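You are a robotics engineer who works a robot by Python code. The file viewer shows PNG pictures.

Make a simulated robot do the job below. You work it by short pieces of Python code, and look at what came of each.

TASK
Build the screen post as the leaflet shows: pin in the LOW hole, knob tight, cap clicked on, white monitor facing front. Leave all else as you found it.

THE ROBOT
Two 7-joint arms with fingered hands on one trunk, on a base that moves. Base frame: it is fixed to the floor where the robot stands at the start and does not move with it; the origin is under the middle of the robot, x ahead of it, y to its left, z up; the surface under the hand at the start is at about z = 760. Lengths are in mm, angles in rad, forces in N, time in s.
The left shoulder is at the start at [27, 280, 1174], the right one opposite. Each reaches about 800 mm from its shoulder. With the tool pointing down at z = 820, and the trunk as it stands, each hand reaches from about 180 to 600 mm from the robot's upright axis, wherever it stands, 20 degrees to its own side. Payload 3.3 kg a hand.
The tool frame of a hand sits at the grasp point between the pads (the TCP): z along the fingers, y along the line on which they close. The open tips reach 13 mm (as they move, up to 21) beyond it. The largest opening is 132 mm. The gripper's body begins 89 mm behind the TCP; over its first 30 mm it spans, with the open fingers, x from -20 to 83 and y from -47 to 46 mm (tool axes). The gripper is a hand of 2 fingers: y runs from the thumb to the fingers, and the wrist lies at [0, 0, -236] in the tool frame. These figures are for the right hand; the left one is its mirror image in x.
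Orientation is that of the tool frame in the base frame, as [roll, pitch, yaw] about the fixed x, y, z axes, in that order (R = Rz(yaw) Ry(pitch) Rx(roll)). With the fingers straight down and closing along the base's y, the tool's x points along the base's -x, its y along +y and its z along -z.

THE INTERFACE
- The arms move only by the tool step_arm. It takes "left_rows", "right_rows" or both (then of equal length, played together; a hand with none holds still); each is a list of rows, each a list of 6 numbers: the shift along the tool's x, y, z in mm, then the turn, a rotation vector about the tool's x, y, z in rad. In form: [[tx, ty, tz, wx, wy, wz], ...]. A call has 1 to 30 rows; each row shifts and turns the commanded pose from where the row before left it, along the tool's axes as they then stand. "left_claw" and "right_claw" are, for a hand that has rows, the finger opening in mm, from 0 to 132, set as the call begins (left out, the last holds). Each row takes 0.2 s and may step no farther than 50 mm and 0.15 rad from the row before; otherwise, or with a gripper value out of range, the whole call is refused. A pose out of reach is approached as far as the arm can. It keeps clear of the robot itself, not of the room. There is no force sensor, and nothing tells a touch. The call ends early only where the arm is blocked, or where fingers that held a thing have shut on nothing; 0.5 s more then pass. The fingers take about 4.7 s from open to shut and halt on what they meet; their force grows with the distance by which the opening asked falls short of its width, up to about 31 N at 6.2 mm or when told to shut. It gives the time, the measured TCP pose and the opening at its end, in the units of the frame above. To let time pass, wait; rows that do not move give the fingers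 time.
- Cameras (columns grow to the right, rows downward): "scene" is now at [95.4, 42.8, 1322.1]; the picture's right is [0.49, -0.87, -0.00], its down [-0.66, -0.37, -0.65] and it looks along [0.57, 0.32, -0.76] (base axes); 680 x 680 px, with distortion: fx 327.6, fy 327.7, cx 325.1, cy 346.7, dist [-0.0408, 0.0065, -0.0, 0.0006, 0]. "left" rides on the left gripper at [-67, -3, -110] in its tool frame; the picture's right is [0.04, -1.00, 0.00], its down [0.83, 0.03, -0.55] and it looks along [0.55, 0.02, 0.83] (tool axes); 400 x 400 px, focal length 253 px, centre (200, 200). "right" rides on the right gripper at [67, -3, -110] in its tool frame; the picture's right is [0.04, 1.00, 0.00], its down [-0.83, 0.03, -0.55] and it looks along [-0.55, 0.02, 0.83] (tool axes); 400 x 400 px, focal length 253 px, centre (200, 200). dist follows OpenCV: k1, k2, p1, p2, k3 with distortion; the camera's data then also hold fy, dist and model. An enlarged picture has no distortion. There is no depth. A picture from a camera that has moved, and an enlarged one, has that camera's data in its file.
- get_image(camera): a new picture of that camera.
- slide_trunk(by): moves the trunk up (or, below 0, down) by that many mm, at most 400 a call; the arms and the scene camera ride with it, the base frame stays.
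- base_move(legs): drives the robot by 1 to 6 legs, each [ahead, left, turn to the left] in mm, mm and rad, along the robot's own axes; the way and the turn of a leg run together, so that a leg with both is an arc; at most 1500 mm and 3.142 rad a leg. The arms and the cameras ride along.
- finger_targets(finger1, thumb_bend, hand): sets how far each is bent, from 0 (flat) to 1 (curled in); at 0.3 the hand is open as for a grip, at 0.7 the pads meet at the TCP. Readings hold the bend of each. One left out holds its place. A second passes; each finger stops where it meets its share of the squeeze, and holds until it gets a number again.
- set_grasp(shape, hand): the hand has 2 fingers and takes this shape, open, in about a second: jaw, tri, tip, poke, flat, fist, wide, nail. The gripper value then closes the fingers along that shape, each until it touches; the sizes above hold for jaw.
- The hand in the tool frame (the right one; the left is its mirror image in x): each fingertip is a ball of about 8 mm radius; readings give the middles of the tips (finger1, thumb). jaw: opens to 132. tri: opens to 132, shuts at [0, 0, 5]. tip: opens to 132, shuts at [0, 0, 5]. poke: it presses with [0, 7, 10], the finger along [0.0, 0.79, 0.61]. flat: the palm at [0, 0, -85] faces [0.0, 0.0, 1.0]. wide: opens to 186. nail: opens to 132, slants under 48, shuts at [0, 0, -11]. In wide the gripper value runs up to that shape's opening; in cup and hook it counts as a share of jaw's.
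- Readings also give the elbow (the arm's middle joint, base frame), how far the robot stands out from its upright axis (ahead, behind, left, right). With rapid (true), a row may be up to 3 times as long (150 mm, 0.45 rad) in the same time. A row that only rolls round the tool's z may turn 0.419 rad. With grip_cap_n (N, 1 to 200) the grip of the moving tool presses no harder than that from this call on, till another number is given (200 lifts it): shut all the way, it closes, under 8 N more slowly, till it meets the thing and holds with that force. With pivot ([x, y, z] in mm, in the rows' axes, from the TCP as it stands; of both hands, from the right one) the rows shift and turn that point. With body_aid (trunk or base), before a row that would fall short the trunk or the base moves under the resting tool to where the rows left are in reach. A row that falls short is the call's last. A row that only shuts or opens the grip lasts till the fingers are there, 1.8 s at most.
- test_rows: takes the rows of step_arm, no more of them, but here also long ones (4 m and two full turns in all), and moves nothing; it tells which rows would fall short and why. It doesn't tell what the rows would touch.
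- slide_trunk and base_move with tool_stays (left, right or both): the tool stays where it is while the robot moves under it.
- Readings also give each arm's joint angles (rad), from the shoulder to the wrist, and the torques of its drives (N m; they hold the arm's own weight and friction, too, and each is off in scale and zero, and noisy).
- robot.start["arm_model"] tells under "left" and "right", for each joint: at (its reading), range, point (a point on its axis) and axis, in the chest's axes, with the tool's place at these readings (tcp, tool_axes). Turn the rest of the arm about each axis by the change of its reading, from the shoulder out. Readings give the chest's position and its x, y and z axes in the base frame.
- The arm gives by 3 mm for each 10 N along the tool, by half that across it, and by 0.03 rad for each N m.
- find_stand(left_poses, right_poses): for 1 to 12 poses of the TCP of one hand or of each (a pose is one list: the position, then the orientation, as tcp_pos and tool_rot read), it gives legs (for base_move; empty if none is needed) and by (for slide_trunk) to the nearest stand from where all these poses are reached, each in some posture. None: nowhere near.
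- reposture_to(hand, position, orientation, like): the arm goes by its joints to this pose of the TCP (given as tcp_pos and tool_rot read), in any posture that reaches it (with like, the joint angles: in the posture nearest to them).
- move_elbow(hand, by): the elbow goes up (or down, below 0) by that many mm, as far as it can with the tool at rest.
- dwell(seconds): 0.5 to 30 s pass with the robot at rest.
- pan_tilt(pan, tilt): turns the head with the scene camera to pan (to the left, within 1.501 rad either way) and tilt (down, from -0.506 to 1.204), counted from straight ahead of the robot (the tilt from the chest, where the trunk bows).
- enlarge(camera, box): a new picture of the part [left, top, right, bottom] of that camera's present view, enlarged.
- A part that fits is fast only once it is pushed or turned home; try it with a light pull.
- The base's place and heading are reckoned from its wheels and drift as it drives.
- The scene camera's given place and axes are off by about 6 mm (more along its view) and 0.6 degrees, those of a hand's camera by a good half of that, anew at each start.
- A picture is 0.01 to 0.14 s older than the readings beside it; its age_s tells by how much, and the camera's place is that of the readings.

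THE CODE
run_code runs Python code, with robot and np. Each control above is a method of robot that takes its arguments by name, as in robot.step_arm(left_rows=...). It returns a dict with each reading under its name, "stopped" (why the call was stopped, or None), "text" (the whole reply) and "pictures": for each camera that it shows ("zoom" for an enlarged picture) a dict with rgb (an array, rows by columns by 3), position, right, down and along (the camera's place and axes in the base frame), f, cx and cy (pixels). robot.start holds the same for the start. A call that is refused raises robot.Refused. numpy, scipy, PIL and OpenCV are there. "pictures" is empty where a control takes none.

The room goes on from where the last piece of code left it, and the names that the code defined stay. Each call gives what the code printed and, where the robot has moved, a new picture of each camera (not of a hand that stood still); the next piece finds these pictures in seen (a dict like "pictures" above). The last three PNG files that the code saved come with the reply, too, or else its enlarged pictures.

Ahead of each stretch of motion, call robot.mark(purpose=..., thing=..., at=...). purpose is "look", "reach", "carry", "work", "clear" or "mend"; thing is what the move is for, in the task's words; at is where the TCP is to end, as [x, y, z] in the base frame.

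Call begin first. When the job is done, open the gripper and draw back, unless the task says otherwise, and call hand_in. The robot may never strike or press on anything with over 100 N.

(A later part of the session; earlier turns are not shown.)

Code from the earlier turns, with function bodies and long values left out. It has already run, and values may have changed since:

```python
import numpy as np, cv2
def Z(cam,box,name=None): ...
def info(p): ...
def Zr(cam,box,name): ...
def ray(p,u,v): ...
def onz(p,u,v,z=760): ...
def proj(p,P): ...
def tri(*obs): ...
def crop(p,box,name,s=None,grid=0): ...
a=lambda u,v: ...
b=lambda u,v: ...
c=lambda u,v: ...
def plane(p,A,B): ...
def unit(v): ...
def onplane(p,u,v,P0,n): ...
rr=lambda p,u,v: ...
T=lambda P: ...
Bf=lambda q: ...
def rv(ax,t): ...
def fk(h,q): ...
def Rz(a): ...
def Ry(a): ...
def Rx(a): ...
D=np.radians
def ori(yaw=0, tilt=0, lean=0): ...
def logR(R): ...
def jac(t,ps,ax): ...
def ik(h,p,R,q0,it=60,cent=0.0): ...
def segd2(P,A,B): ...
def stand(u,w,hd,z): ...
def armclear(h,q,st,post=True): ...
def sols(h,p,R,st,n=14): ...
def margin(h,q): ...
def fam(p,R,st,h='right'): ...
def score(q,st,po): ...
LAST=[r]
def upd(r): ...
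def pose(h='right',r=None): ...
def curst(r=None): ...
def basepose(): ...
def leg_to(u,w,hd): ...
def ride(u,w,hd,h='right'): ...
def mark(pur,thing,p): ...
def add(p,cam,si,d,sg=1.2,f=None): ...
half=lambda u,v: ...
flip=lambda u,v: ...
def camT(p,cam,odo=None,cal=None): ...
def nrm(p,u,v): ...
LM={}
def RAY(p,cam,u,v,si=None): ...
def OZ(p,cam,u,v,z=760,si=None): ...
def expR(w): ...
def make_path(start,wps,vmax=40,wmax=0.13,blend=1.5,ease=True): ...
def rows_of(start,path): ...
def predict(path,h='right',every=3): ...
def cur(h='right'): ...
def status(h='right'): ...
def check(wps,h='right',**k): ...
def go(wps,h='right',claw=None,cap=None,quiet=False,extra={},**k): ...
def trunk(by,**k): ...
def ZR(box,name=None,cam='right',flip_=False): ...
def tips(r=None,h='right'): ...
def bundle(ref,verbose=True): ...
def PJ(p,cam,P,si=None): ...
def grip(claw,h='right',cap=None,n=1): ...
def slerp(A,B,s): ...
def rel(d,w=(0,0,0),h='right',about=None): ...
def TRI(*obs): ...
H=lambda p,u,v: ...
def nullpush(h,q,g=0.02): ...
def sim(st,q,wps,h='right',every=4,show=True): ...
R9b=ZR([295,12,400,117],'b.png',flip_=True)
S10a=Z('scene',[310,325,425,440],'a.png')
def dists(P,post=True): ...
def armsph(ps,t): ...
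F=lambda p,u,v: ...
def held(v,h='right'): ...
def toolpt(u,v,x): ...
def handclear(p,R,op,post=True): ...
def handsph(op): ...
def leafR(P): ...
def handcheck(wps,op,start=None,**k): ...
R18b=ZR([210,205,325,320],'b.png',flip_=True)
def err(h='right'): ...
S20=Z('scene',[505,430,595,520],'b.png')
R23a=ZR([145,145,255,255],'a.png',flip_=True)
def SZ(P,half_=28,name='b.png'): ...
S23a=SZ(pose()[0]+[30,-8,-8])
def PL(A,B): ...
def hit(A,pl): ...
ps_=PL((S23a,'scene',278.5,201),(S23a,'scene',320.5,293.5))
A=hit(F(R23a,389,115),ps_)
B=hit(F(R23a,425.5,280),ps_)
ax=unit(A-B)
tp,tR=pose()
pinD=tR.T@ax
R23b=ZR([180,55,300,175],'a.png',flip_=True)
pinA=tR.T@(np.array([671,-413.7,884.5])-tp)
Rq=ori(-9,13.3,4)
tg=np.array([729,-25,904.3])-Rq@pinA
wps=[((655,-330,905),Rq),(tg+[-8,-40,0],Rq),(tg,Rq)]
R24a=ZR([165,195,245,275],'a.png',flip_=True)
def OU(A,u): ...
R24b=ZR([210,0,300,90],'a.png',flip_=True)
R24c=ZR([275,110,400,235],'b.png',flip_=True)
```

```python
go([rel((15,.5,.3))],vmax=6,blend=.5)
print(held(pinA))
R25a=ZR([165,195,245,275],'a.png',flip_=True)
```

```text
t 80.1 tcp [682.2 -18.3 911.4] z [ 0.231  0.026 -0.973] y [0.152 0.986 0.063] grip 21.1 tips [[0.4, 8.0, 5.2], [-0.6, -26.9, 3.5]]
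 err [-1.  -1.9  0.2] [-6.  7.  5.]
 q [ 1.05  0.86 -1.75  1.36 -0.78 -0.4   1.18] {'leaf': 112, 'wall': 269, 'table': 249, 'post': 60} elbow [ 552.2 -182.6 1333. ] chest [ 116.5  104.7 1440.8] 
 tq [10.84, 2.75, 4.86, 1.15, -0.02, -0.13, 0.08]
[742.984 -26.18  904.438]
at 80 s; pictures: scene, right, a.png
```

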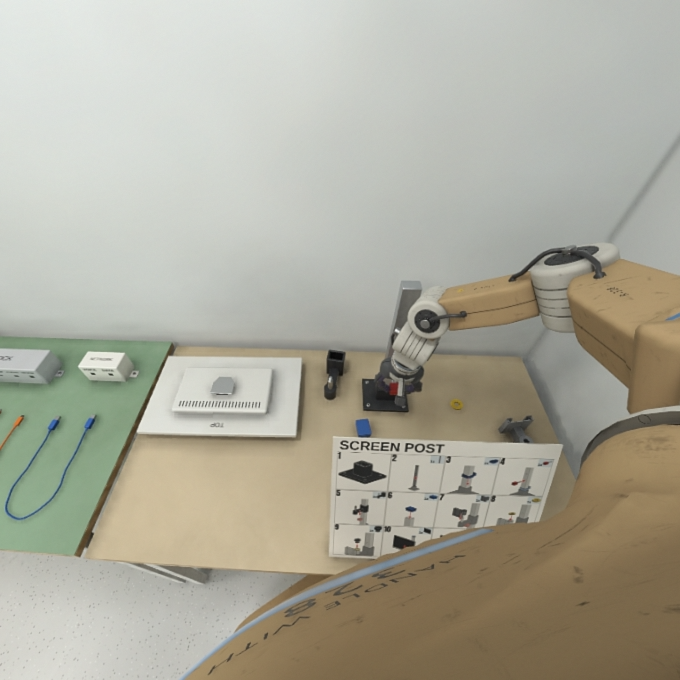

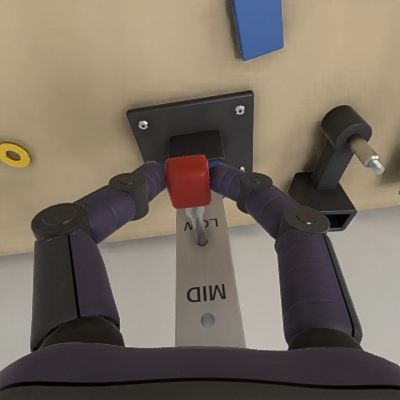

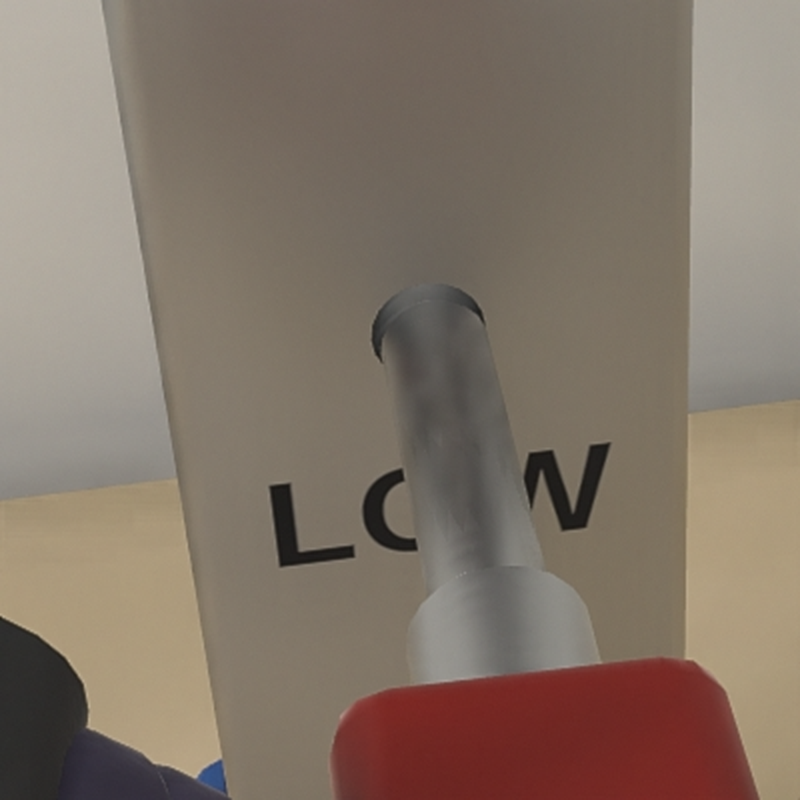

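```python
tg=rel((30,.7,-.3));mark('work','pin',tg[0]+[5,0,0])
go([tg],vmax=7,blend=.5)
print(held(pinA))
R26a=ZR([155,165,255,265],'a.png',flip_=True)
```

```text
t 81.8 tcp [710.6 -17.3 909.8] z [ 0.231  0.026 -0.973] y [0.152 0.986 0.063] grip 20.6 tips [[-0.2, 10.4, 4.8], [-0.6, -26.9, 3.5]]
 err [-2.7 -1.6 -1.1] [-6.  7.  5.]
 q [ 1.07  0.81 -1.74  1.2  -0.78 -0.31  1.11] {'leaf': 140, 'wall': 240, 'table': 250, 'post': 30} elbow [ 550.3 -165.5 1331.6] chest [ 116.5  104.9 1440.8] 
 tq [10.85, 3.01, 4.23, 0.37, 0.15, -0.25, 0.02]
[771.335 -25.141 902.838]
at 82 s; pictures: scene, right, a.png
```

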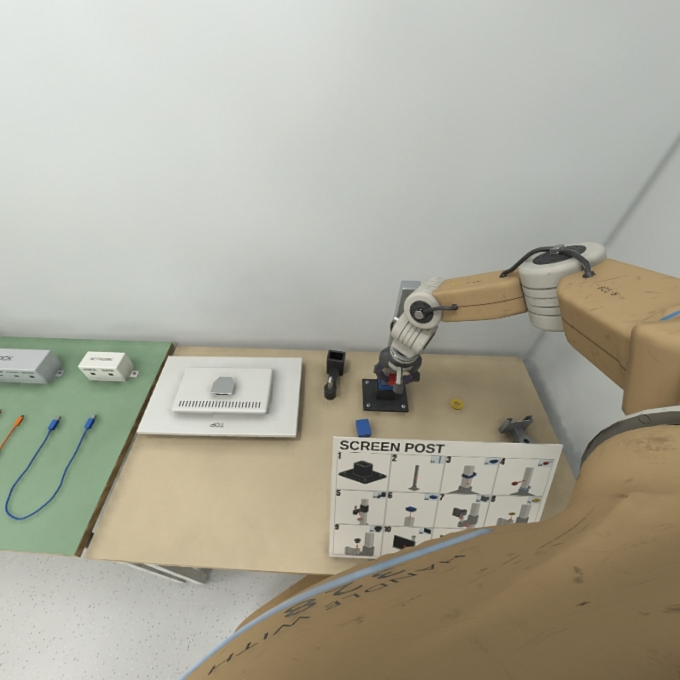

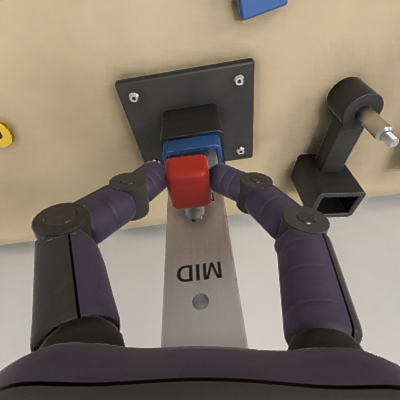

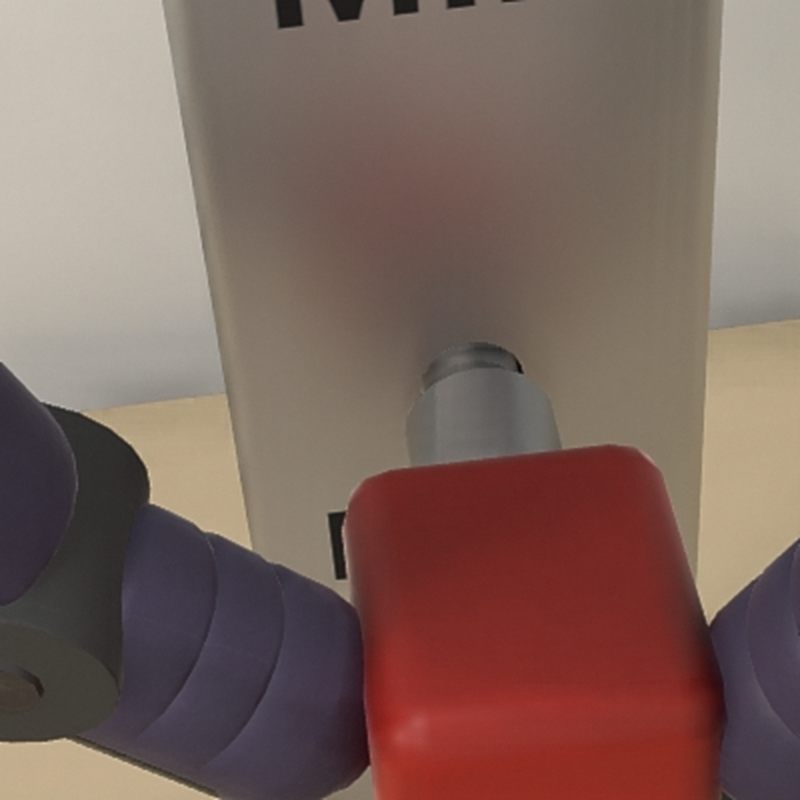

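```python
go([rel((10,.2,0))],vmax=3.5,ease=False)
print(held(pinA))
R27a=ZR([155,165,255,265],'a.png',flip_=True)
```

```text
t 82.8 tcp [718.8 -17.8 911.1] z [ 0.227  0.024 -0.974] y [0.152 0.987 0.06 ] grip 21.4 tips [[-0.3, 8.5, 5.2], [0.2, -26.2, 3.8]]
 err [-4.5 -2.3  0.2] [-8. 11.  5.]
 q [ 1.07  0.79 -1.74  1.14 -0.78 -0.27  1.08] {'leaf': 147, 'wall': 233, 'table': 249, 'post': 23} elbow [ 555.8 -159.9 1329.6] chest [ 114.4  104.  1440.8] 
 tq [13.15, 5.14, 5.11, -1.73, 1.38, -1.35, 0.0]
[779.514 -25.618 903.886]
at 83 s; pictures: scene, right, a.png
```

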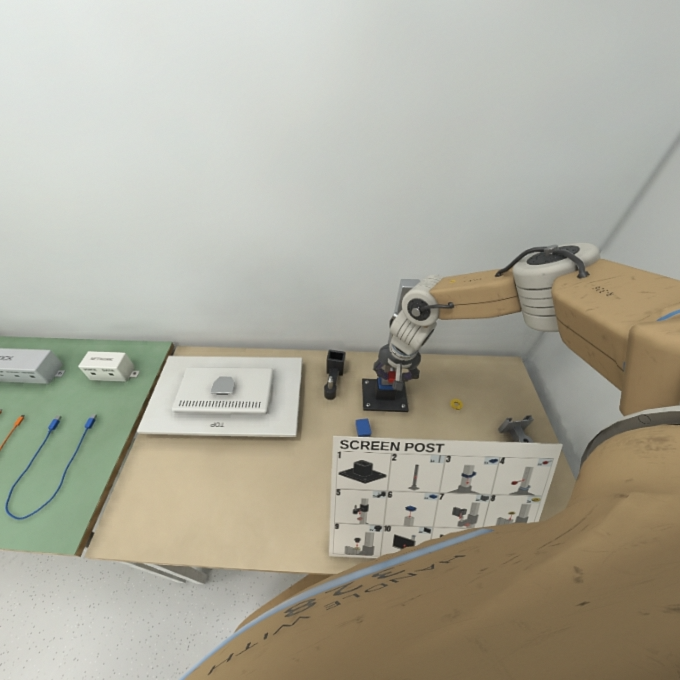

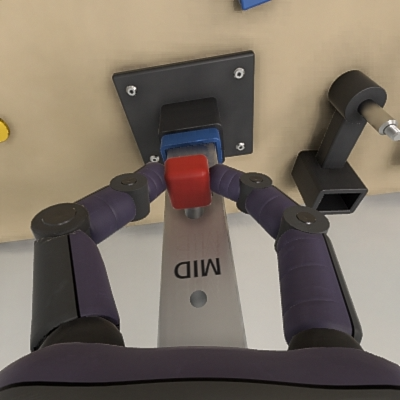

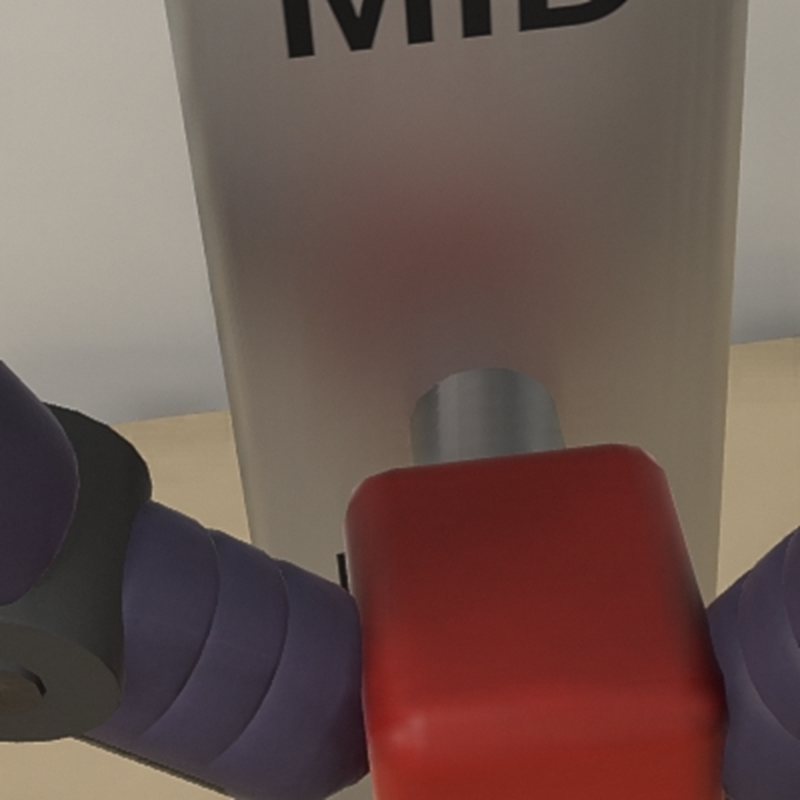

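```python
R27b=ZR([150,205,255,310],'a.png',flip_=True)
```

```text
at 83 s; pictures: a.png
```

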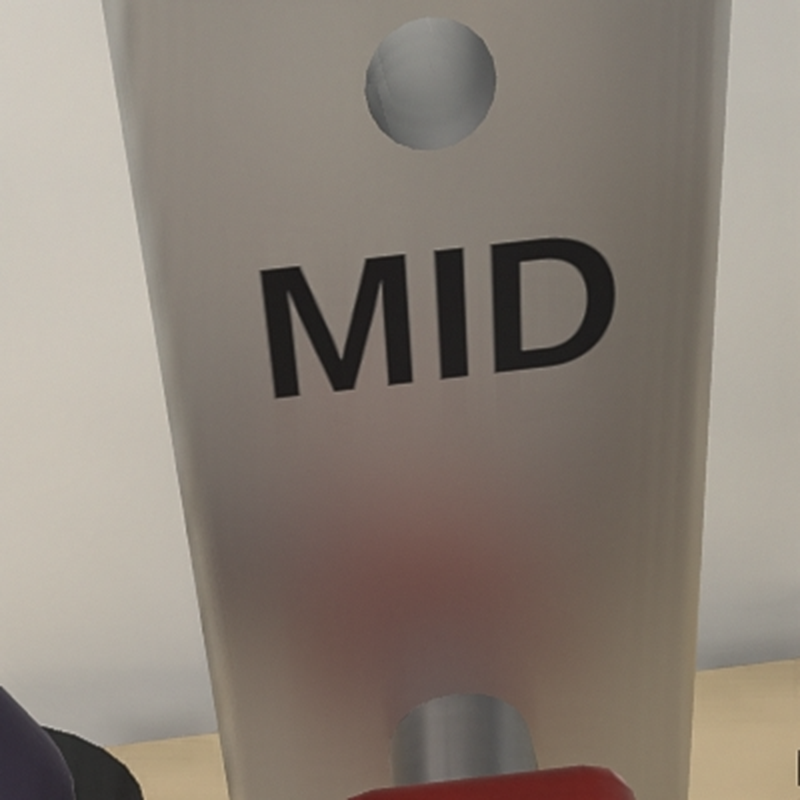

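```python
for u in (745,747,749):
    m=OU(F(R27b,430.5,84),u+.7);c_=OU(F(R27b,463,693),u);print(u,m,c_,m[2]-c_[2],OU(F(R27b,391,755),u),OU(F(R27b,535,745),u))
R24=None
print([OZ(*F(R24b,*uv),777) for uv in [(154,206),(503,92),(596,617),(196,776)]],OZ(*F(R24b,613,660),761),OZ(*F(R24b,262,792),761))
print(TRI(F(R24b,157,208),(S10a,'scene',268,541)),TRI(F(R24b,501,96),(S10a,'scene',342,533)))
print('stud',TRI(F(R24c,163,324),(*F(R9b,133,334),1),(S10a,'scene',117,287)))
print('shoulder',TRI(F(R24c,207,383),(*F(R9b,152,389),1)),'boss',TRI(F(R24c,322,534),(*F(R9b,195,527),1)))
for z in (788,790,792):print(z,OZ(*F(R24c,322,534),z),OZ(*F(R9b,195,527),z,1))
for z in (832,834,836):print(z,OZ(*F(R24c,207,383),z),OZ(*F(R9b,152,389),z,1))
```

```text
745 [745.7 -25.5 960.1] [745.  -25.6 911. ] 49.10000000000002 [745.  -19.4 905.4] [745.  -31.4 904.7]
747 [747.7 -25.7 959.3] [747.  -25.8 909.4] 49.89999999999998 [747.  -19.5 903.7] [747.  -31.7 902.9]
749 [749.7 -25.9 958.5] [749.  -26.  907.8] 50.700000000000045 [749.  -19.6 901.9] [749.  -32.  901.2]
[array([662.,  60., 777.]), array([668.2,  25.9, 777. ]), array([622.8,  17.4, 777. ]), array([616. ,  50.9, 777. ])] [622.9  18.1 761. ] [617.2  49.4 761. ]
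(array([663.2,  60.7, 775.4]), 0.81) (array([668.8,  26.6, 776.6]), 0.83)
stud (array([751.9, 136.4, 846.6]), 0.8)
shoulder (array([756.1, 140.7, 828.4]), 0.22) boss (array([757.5, 142.4, 788.6]), 0.57)
788 [757.4 142.1 788. ] [758.3 143.5 788. ]
790 [755.7 140.7 790. ] [757.  141.9 790. ]
792 [754.1 139.3 792. ] [755.7 140.3 792. ]
832 [752.6 137.9 832. ] [753.3 137.2 832. ]
834 [750.5 136.1 834. ] [751.9 135.4 834. ]
836 [748.4 134.4 836. ] [750.4 133.6 836. ]
at 83 s; pictures: none, as the robot has not moved
```

```python
go([rel((2.5,0,0))],vmax=3.5,ease=False)
R28b=ZR([150,205,255,310],'a.png',flip_=True)
mark('clear','pin',(670,30,950))
go([rel((-4,0,0))],vmax=1.1,ease=False,claw=56)
R28a=ZR([140,130,280,270],'b.png',flip_=True)
```

```text
t 83.3 tcp [719.1 -17.3 911. ] z [ 0.224  0.022 -0.974] y [0.15  0.987 0.057] grip 21.4 tips [[-0.3, 8.5, 5.2], [0.2, -26.2, 3.8]]
 err [-6.6 -1.8  0.1] [-11.  15.   7.]
 q [ 1.07  0.78 -1.74  1.12 -0.79 -0.26  1.08] {'leaf': 148, 'wall': 231, 'table': 249, 'post': 21} elbow [ 552.9 -159.  1332.5] chest [ 114.6  104.7 1440.6] 
 tq [15.58, 4.11, 5.88, -2.05, 2.06, -1.74, -0.01]
t 85.6 tcp [719.3 -16.4 908.4] z [ 0.233  0.026 -0.972] y [0.152 0.986 0.063] grip 56.6 tips [[0.0, 36.3, 4.2], [-1.0, -36.5, 4.7]]
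 err [-2.5 -1.  -2.5] [-6.  5.  5.]
 q [ 1.07  0.79 -1.74  1.14 -0.78 -0.28  1.08] {'leaf': 148, 'wall': 231, 'table': 247, 'post': 21} elbow [ 555.3 -161.5 1330.3] chest [ 117.6  104.4 1440.2] 
 tq [11.29, 3.54, 4.55, 1.18, 0.09, -0.2, 0.12]
at 86 s; pictures: scene, right, a.png, b.png
```

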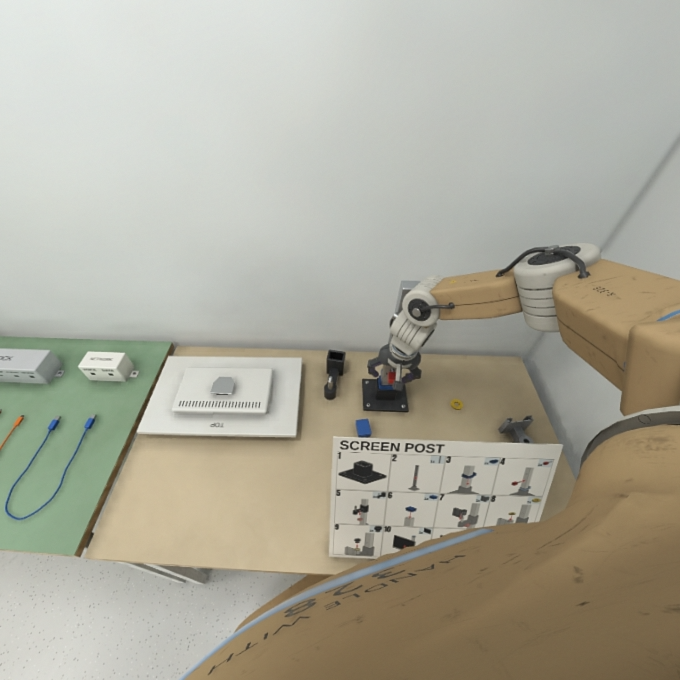

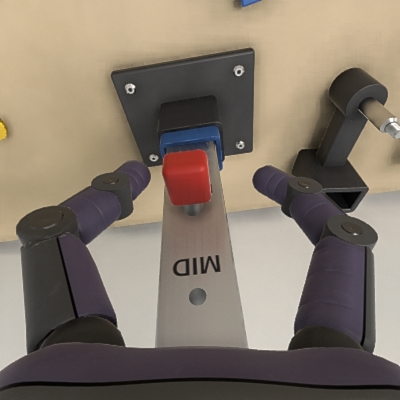

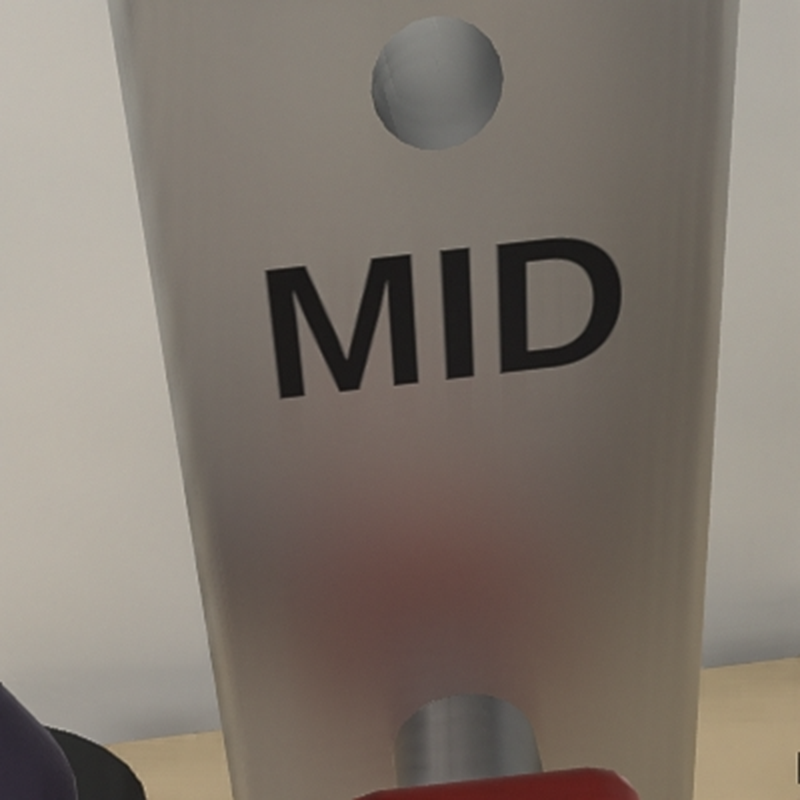

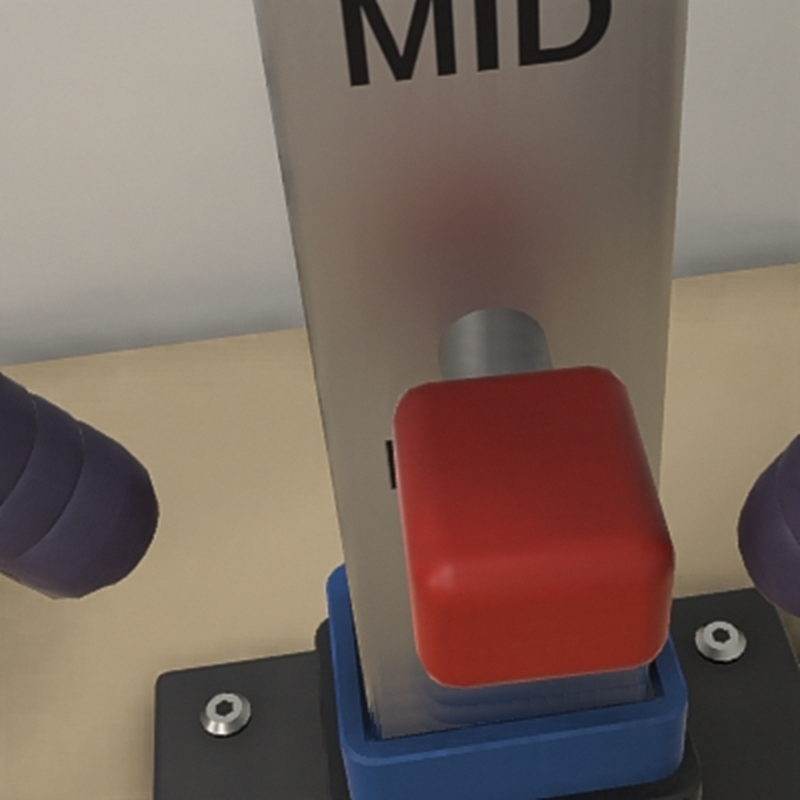

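```python
Ra=ori(-8.1,20);sl=np.array([846.5,123.3,0]);ad=np.array([np.cos(D(-8.1)),np.sin(D(-8.1)),0])
Ga=sl-38*ad+[0,0,785.5]-5*Ra[:,2];print(Ga)
wps=[rel((-22,4,36)),((700,110,945),Ra)]
handcheck(wps,56);q1=sim(curst(),LAST[0]['right_joint angles'],wps,show=False)
st=stand(118,102,34.5,1215);q1=ik('right',st[1].T@(np.array([700,110,945.])-st[0]),st[1].T@Ra,q1)[0]
sim(st,q1,[(Ga+[-5,0,90],Ra),(Ga,Ra)],every=2)
go(wps,vmax=35)
mark('reach','arm',Ga)
trunk(-225,tool_stays='right');status()
check([(Ga+[-5,0,90],Ra),(Ga,Ra)])
```

```text
[807.186 128.895 790.198]
hand {'leaf': (75, 6), 'wall': (216, 0), 'table': (137, 0), 'post': (6, 0)}
  worst {'leaf': 125, 'wall': 246, 'table': 276, 'post': 36} fails 0 margin 0.44 end [ 1.17  0.41 -1.71  1.03 -1.03 -0.5   1.32]
  2 True [759. 121. 907.] [ 1.79  0.4  -2.18  1.21 -1.15  0.02  1.57] {'leaf': 160, 'wall': 205, 'table': 240, 'post': 99} [ 574.  -35. 1261.]
  4 True [803. 129. 861.] [ 1.61  0.25 -2.28  0.75 -1.01  0.18  1.39] {'leaf': 127, 'wall': 161, 'table': 193, 'post': 94} [ 562.    7. 1210.]
  6 True [807. 129. 790.] [ 1.35  0.08 -2.45  0.3  -0.86  0.38  1.36] {'leaf': 54, 'wall': 157, 'table': 123, 'post': 100} [ 529.   41. 1132.]
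  worst {'leaf': 54, 'wall': 157, 'table': 123, 'post': 93} fails 0 margin 0.12 end [ 1.35  0.08 -2.45  0.3  -0.86  0.38  1.36]
t 87.7 tcp [697.8 106.9 945.2] z [ 0.331 -0.057 -0.942] y [ 0.139  0.99  -0.011] grip 56.6 tips [[0.0, 36.3, 4.2], [-1.0, -36.5, 4.7]]
 err [-2.2 -3.1  0.2] [-10.   9.   1.]
 q [ 1.17  0.43 -1.72  1.05 -1.04 -0.5   1.33] {'leaf': 124, 'wall': 266, 'table': 279, 'post': 113} elbow [ 549.7  -54.1 1332. ] chest [ 117.7  105.1 1440.8] 
 tq [12.81, -0.46, 4.31, 1.01, 0.0, -0.17, 0.05]
t 91.4 tcp [697.9 109.2 944.9] z [ 0.335 -0.049 -0.941] y [ 0.137  0.991 -0.003] grip 56.6 tips [[0.0, 36.3, 4.2], [-1.0, -36.5, 4.7]]
 q [ 1.8   0.56 -1.83  1.57 -1.48 -0.17  1.75] {'leaf': 124, 'wall': 267, 'table': 281, 'post': 113} elbow [ 577.8  -76.9 1262.5] chest [ 119.9  107.4 1216.1] 
 tq [12.97, -1.76, 5.42, -0.05, -0.21, -0.29, 0.05]
9 rows
3 True [741. 117. 918.] [ 1.74  0.48 -1.92  1.27 -1.34 -0.14  1.54] {'leaf': 151, 'wall': 223, 'table': 251, 'post': 100} [ 578.  -53. 1247.]
6 True [803. 129. 841.] [ 1.51  0.22 -2.07  0.54 -1.08  0.07  1.19] {'leaf': 103, 'wall': 161, 'table': 173, 'post': 96} [ 553.   16. 1180.]
9 False [807. 129. 790.] [ 1.37  0.07 -2.54  0.3  -0.81  0.45  1.44] {'leaf': 51, 'wall': 157, 'table': 123, 'post': 99} [ 525.   41. 1130.]
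every row is in reach
right fingertips at the last pose, as now bent (base frame): [[830.0, 19.0, 785.0], [807.0, -50.0, 785.0]]
at 91 s; pictures: scene, right, left
```

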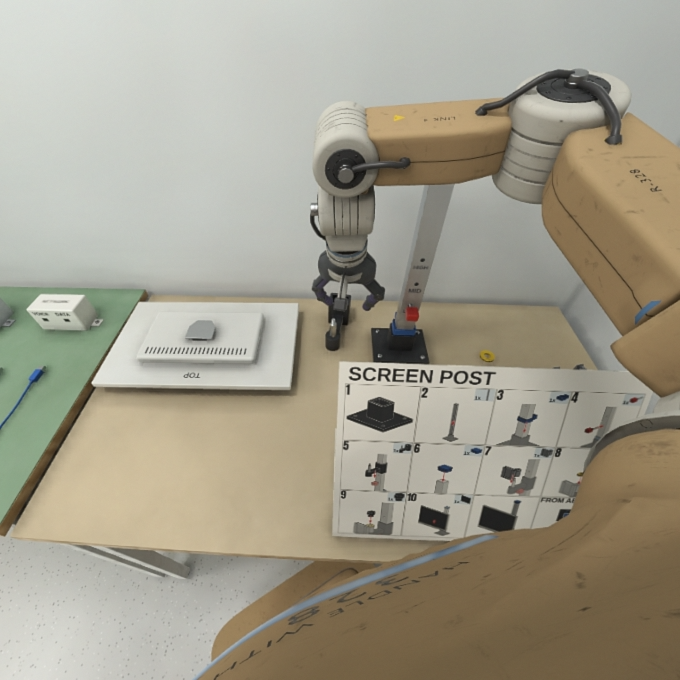

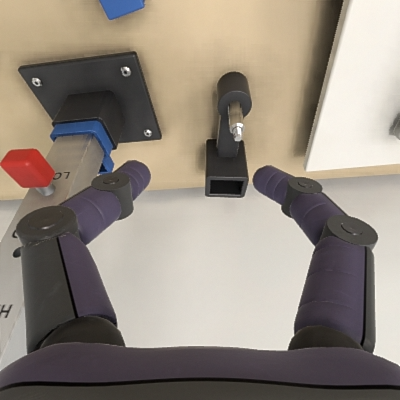

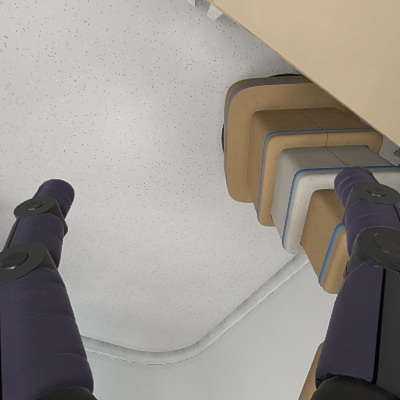

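```python
R29a=ZR([160,65,300,205],'a.png',flip_=True)
R29b=ZR([0,125,90,215],'b.png',flip_=True)
Ra=ori(-8.1,22);Ga=sl-38*ad+[0,0,785.5]-5*Ra[:,2]
go([(Ga+[-12,1,100],Ra),(Ga+[0,0,35],Ra)],claw=46,vmax=30)
R30a=ZR([90,0,310,220],'c.png',flip_=True)
```

```text
t 94.4 tcp [807.9 126.4 824.7] z [ 0.374 -0.053 -0.926] y [0.141 0.99  0.001] grip 43.9 tips [[-0.4, 31.3, 4.8], [0.2, -30.6, 5.1]]
 err [ 0.9 -2.5 -0.4] [ 0. -3. -0.]
 q [ 1.5   0.26 -2.08  0.63 -1.03 -0.    1.24] {'leaf': 98, 'wall': 163, 'table': 156, 'post': 90} elbow [ 554.     6.7 1175.2] chest [ 120.7  107.6 1214.4] 
 tq [15.94, -0.04, 2.54, -1.3, -0.01, -0.25, 0.12]
at 94 s; pictures: scene, right, a.png, b.png, c.png
```

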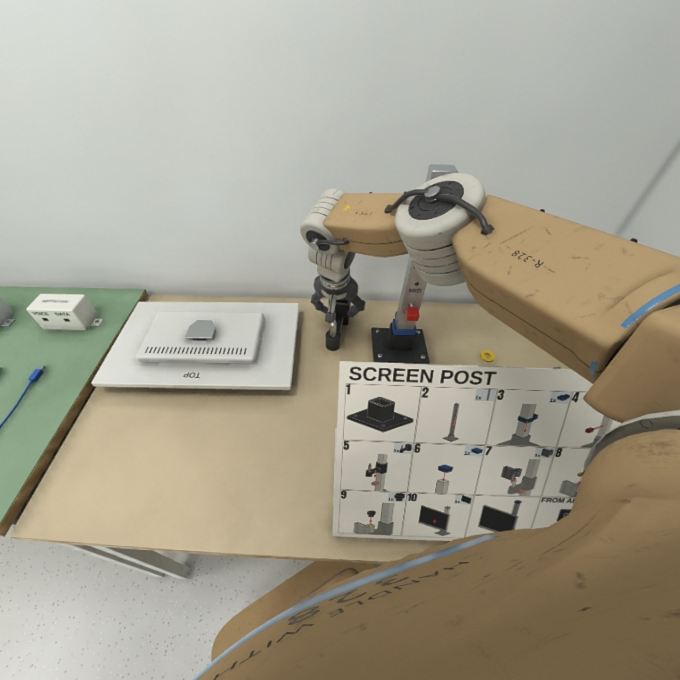

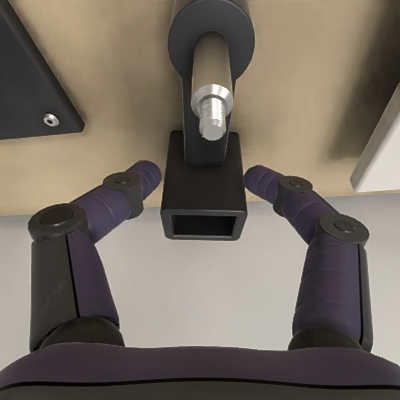

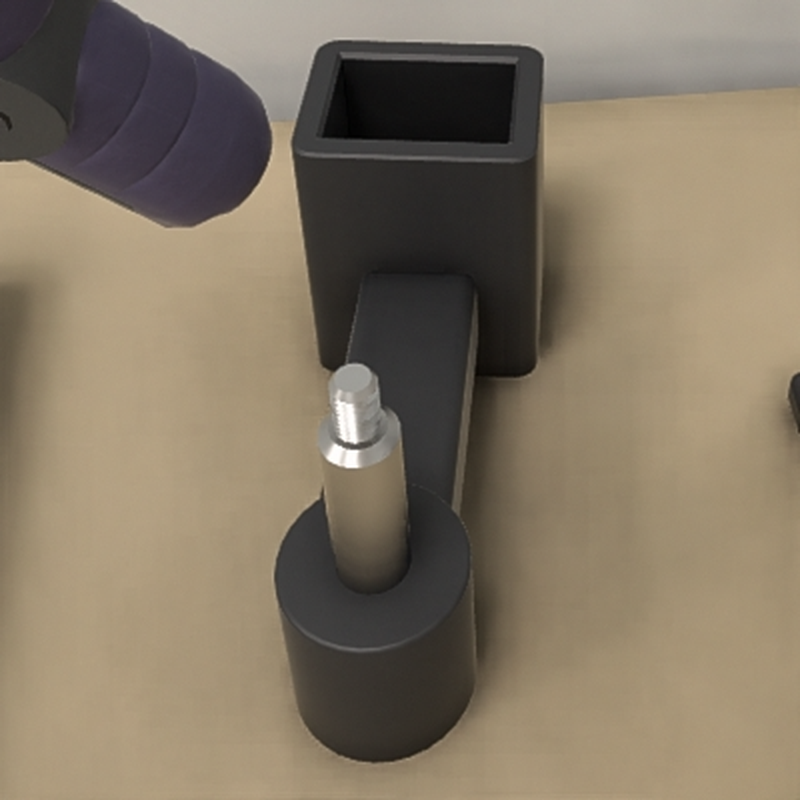

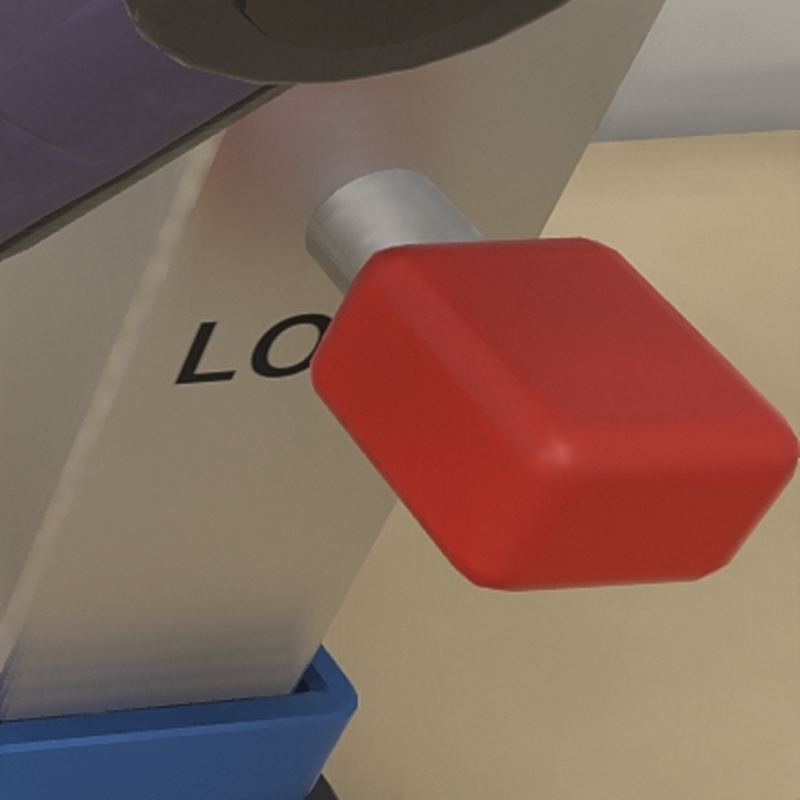

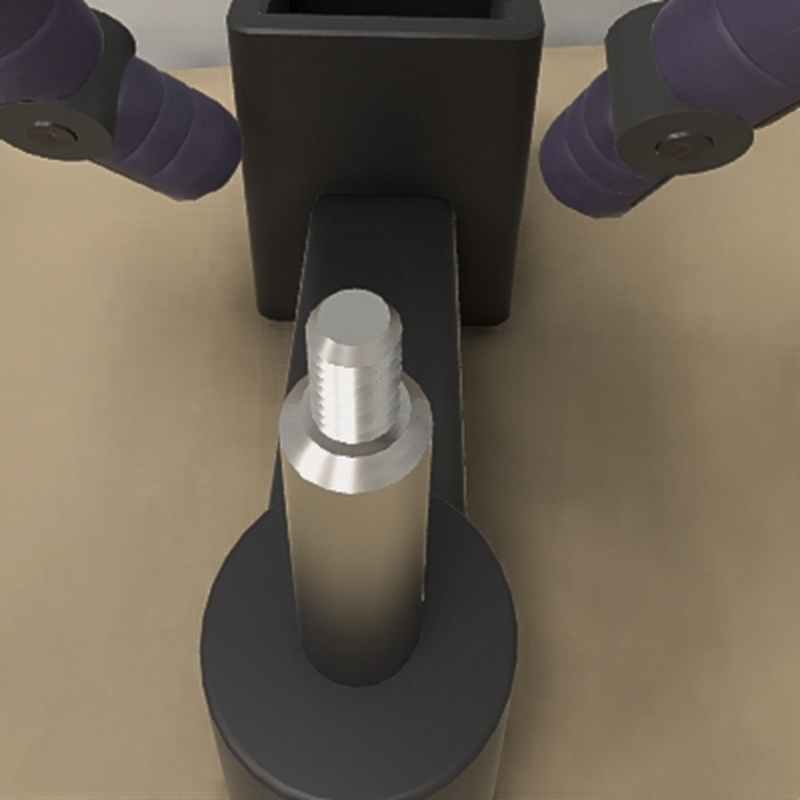

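```python
add(R29a,'right',2,dict(stud=(354,377),jBL=(338,51),jBR=(522,55),jFR=(516,143),jFL=(317,138),beam=(418,272),boss=(373,563)),1.5,flip)
add(R30a,'right',2,dict(stud=(355,317),beam=(384,195),boss=(359,640)),1.5,flip)
add(R24c,'right',2,dict(stud=(163,324),beam=(492,235),boss=(322,536)),2,flip)
bundle(2,['stud','boss','beam','jFL','jFR','jBL','jBR','barrel','hL','hR','topFR'])
sl=np.mean([LM[k] for k in ('jFL','jFR','jBL','jBR')],0);ad=unit((sl-LM['stud'])*[1,1,0]);ya=np.degrees(np.arctan2(ad[1],ad[0]));print(sl,ya,np.linalg.norm((sl-LM['stud'])[:2]))
print('beam bottom',OZ(*F(R24c,584,305),770),OZ(*F(R24c,557,240),LM['beam'][2]))
```

```text
rms 0.5624472209625333 {'scene': array([-1.5,  0.3,  9.8,  7.8, -7.3, -6.9]), 'right': array([-1.7,  4. , -7.5, -3.9,  0.8,  2.3]), 'left': array([ 0., -0., -0.,  0.,  0., -0.])} {0: array([3.112, 2.807, 0.012]), 1: array([ 1.263, -0.003,  0.002])}
stud [751.2 135.8 847.5]; boss [748.9 136.  797.5]; beam [824.4 126.6 794.9]; jFL [833.1 146.9 829.3]; jFR [828.1 104.1 829.6]; jBL [865.3 143.2 827.9]; jBR [858.6 100.6 829.6]; barrel [ 615.4 -380.3  796.1]; hL [ 655.1 -336.7  818.9]; hR [ 668.5 -407.6  819.3]; topFR [ 745.9  -44.4 1167.9]; 
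[846.268 123.717 829.113] -7.248387783971526 95.86443247944206
beam bottom [826.5 117.5 770. ] [819.4 112.8 794.9]
at 94 s; pictures: none, as the robot has not moved
```

```python
Ra=ori(-7.6,22);ad=np.array([np.cos(D(-7.6)),np.sin(D(-7.6)),0]);Ga=sl*[1,1,0]-38*ad+[0,0,787]-5*Ra[:,2];e=err()
go([(Ga-e,Ra)],vmax=13,blend=.6)
print(pose()[0]-Ga)
grip(0,cap=200);print(tips())
R31=robot.get_image(camera='right')['pictures']['right'];P31=pose()
R31a=ZR([100,100,300,300],'a.png',flip_=True)
```

```text
t 96.1 tcp [805.9 129.  792.1] z [ 0.372 -0.052 -0.927] y [ 0.134  0.991 -0.002] grip 43.9 tips [[-0.4, 31.3, 4.8], [0.2, -30.6, 5.1]]
 err [ 0.1 -2.5  0. ] [-3. -1. -1.]
 q [ 1.4   0.16 -2.13  0.42 -0.96  0.08  1.2 ] {'leaf': 68, 'wall': 164, 'table': 124, 'post': 100} elbow [ 537.5   25.8 1144.1] chest [ 120.6  107.7 1214.4] 
 tq [16.09, 0.03, 2.22, -1.19, 0.04, -0.36, 0.13]
[-0.804  0.02   0.464]
t 98.3 tcp [805.5 129.2 792.5] z [ 0.372 -0.052 -0.927] y [ 0.134  0.991 -0.002] grip 21.8 tips [[0.1, 19.0, 4.7], [0.5, -17.3, 4.1]]
 err [-0.4 -2.3  0.4] [-3. -1. -1.]
 q [ 1.4   0.18 -2.12  0.44 -0.96  0.06  1.2 ] {'leaf': 70, 'wall': 164, 'table': 124, 'post': 98} elbow [ 538.6   24.7 1143.9] chest [ 121.1  107.7 1214.3] 
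 tq [17.46, 0.07, 2.09, -1.75, 0.13, -0.54, 0.15]
[array([809.691, 147.832, 788.061]), array([804.249, 111.938, 788.554])]
at 98 s; pictures: scene, right, a.png
```

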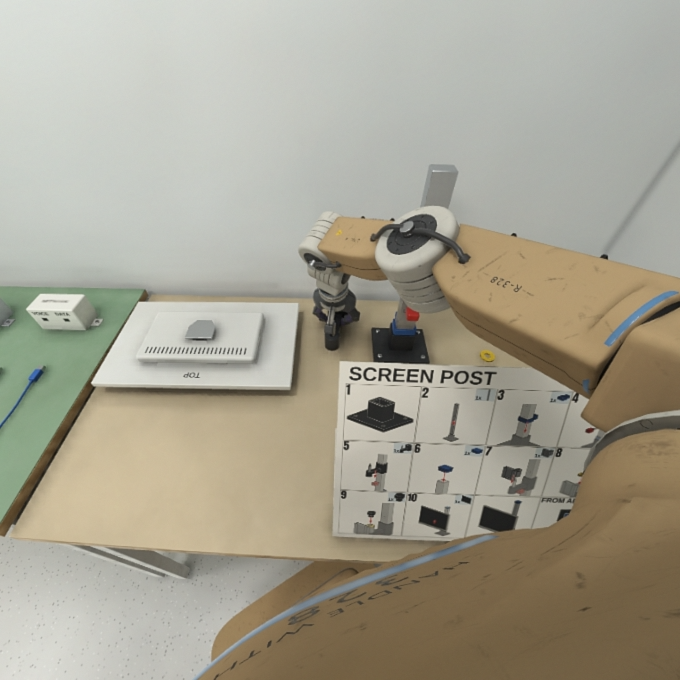

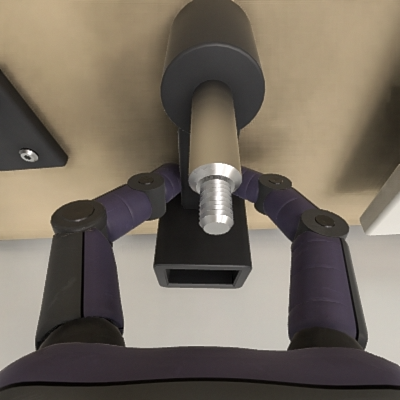

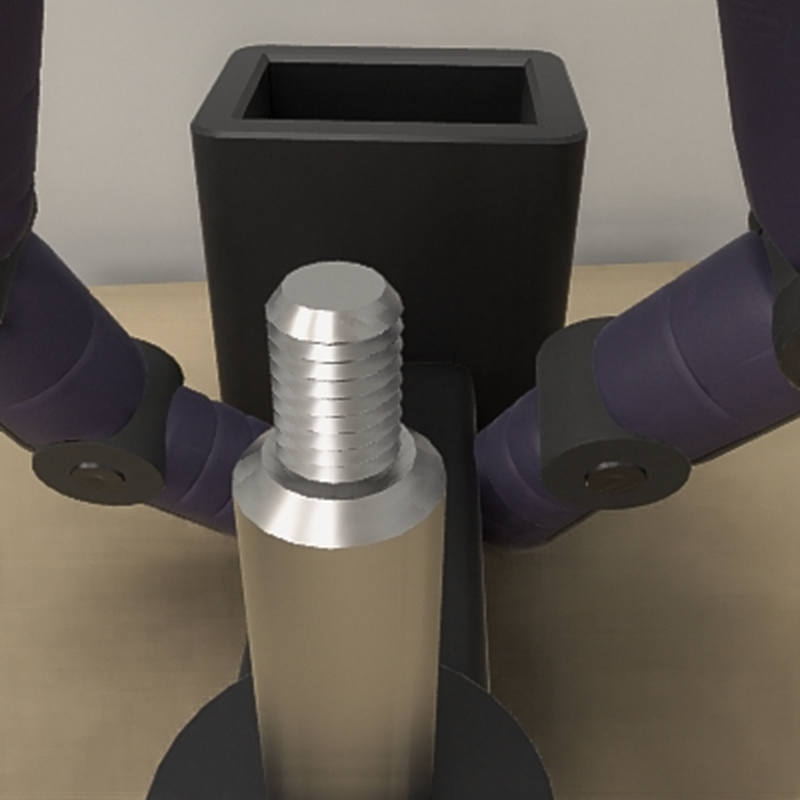

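```python
c4=np.array([OZ(*F(R31a,*uv),829.2) for uv in [(264,53),(532,57),(548,125),(231,119)]]);st0=OZ(*F(R31a,334,286),847.5);print(c4,c4.mean(0),st0)
mark('carry','arm',(718,-25,941))
trunk(225);status()
R32a=ZR([100,100,300,300],'a.png',flip_=True)
S32=SZ([758,-25,1168],30)
```

```text
[[869.3 144.5 829.2]
 [864.9 100.6 829.2]
 [832.  105.1 829.2]
 [836.9 148.5 829.2]] [850.775 124.675 829.2  ] [752.4 137.5 847.5]
t 101.6 tcp [ 807.3  130.3 1016.6] z [ 0.372 -0.052 -0.927] y [ 0.134  0.991 -0.002] grip 21.7 tips [[0.1, 19.0, 4.7], [0.5, -17.3, 4.1]]
 q [ 1.35  0.09 -2.25  0.28 -0.93  0.22  1.21] {'leaf': 248, 'wall': 163, 'table': 349, 'post': 101} elbow [ 521.6   40.4 1360. ] chest [ 118.4  106.5 1439.8] 
 tq [17.93, 0.33, 1.53, -2.56, 0.09, -0.65, 0.03]
at 102 s; pictures: scene, right, left, a.png, b.png
```

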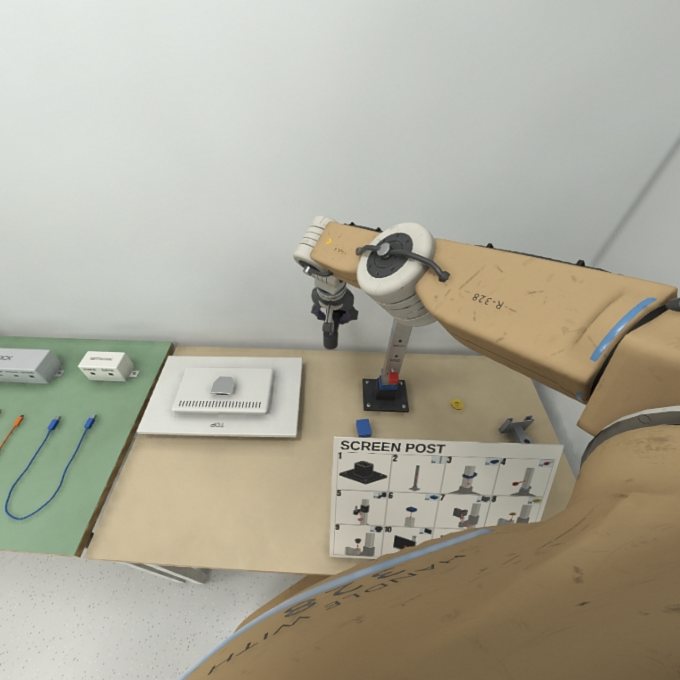

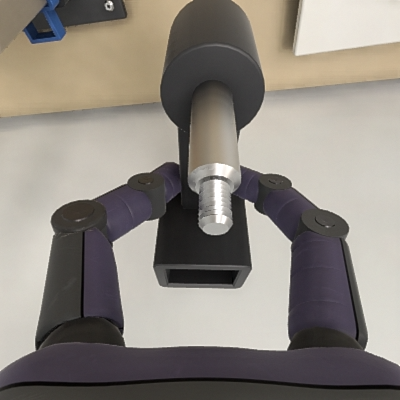

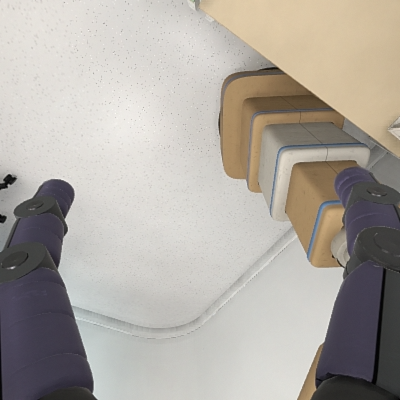

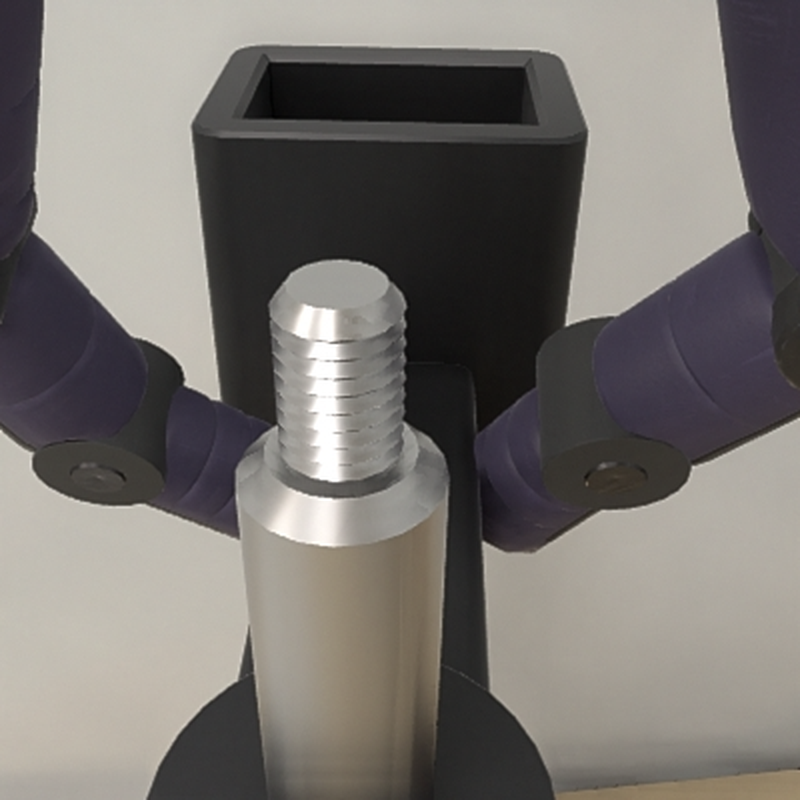

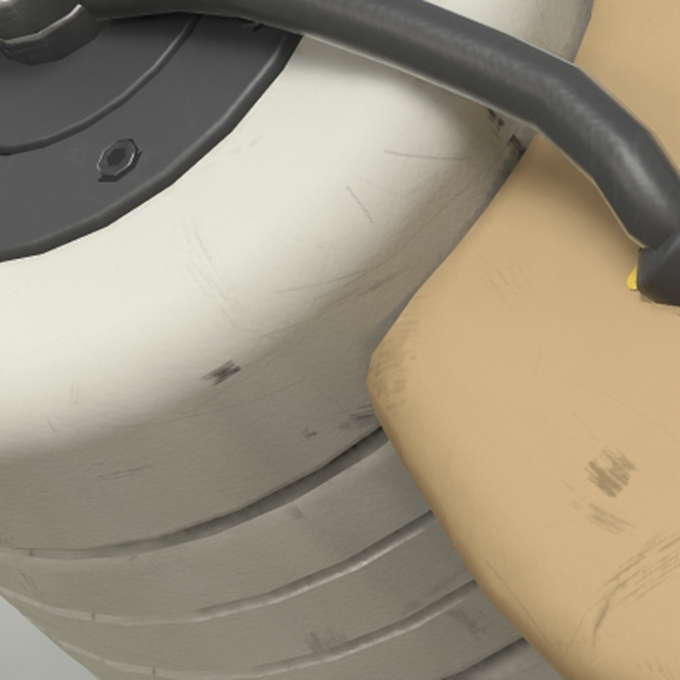

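```python
slT=P31[1].T@(np.array([847.5,124.9,761])-P31[0]);print(slT)
Ra1=ori(1.4,22)
tgA=np.array([761,-25,1195])-Ra1@slT;print(tgA)
wps=[((765,105,1160),ori(-3,22)),(tgA+[0,62,0],Ra1)]
check(wps+[(tgA,Ra1),(tgA-[0,0,290],Ra1)])
go(wps,vmax=32)
R33=robot.get_image(camera='right')['pictures']['right']
def RZ(P,half_=40,name='a.png',flip_=True):
    s=robot.get_image(camera='right')['pictures']['right'];uv=np.clip(PJ(s,'right',P).round(),half_,400-half_)
    return ZR([int(uv[0]-half_),int(uv[1]-half_),int(uv[0]+half_),int(uv[1]+half_)],name,flip_=flip_)
R33a=RZ([758,-25,1168],55);S33=SZ([758,-25,1168],30)
```

```text
[-27.289   1.391  45.042]
[ 718.872  -27.421 1226.54 ]
19 rows
3 True [ 792.  121. 1070.] [ 1.43  0.39 -1.67  0.78 -1.19 -0.33  1.08] {'leaf': 261, 'wall': 178, 'table': 400, 'post': 98} [ 568.  -28. 1397.]
6 True [ 755.   89. 1170.] [ 1.73  0.62 -1.8   1.38 -1.4  -0.22  1.38] {'leaf': 307, 'wall': 214, 'table': 501, 'post': 130} [ 582.  -96. 1474.]
9 True [ 721.    9. 1221.] [ 2.04  0.9  -1.98  1.83 -1.43 -0.12  1.47] {'leaf': 332, 'wall': 249, 'table': 552, 'post': 160} [ 565. -187. 1520.]
12 True [ 719.  -27. 1147.] [ 1.89  1.04 -2.06  1.89 -1.26 -0.29  1.39] {'leaf': 266, 'wall': 241, 'table': 477, 'post': 96} [ 563. -219. 1481.]
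15 True [ 719.  -27. 1031.] [ 1.58  0.96 -2.14  1.71 -0.91 -0.44  1.28] {'leaf': 180, 'wall': 251, 'table': 361, 'post': 41} [ 573. -197. 1426.]
18 True [719. -27. 943.] [ 1.34  0.84 -2.18  1.46 -0.63 -0.44  1.19] {'leaf': 135, 'wall': 251, 'table': 274, 'post': 41} [ 573. -167. 1375.]
19 True [719. -27. 937.] [ 1.32  0.83 -2.19  1.44 -0.62 -0.44  1.18] {'leaf': 132, 'wall': 251, 'table': 267, 'post': 41} [ 572. -165. 1371.]
every row is in reach
right fingertips at the last pose, as now bent (base frame): [[707.0, -134.0, 932.0], [701.0, -169.0, 933.0]]
t 105.1 tcp [ 717.    32.7 1226.3] z [ 0.376  0.009 -0.926] y [-0.027  1.    -0.001] grip 21.7 tips [[0.1, 19.0, 4.7], [0.5, -17.3, 4.1]]
 err [-1.9 -1.9 -0.2] [-1. -2.  3.]
 q [ 2.15  0.79 -2.15  1.83 -1.31 -0.04  1.54] {'leaf': 335, 'wall': 255, 'table': 558, 'post': 171} elbow [ 558.1 -163.8 1550.2] chest [ 117.4  104.4 1439.8] 
 tq [12.35, -4.2, 6.2, -1.15, -0.12, -0.67, 0.13]
at 105 s; pictures: scene, right, a.png, b.png
```

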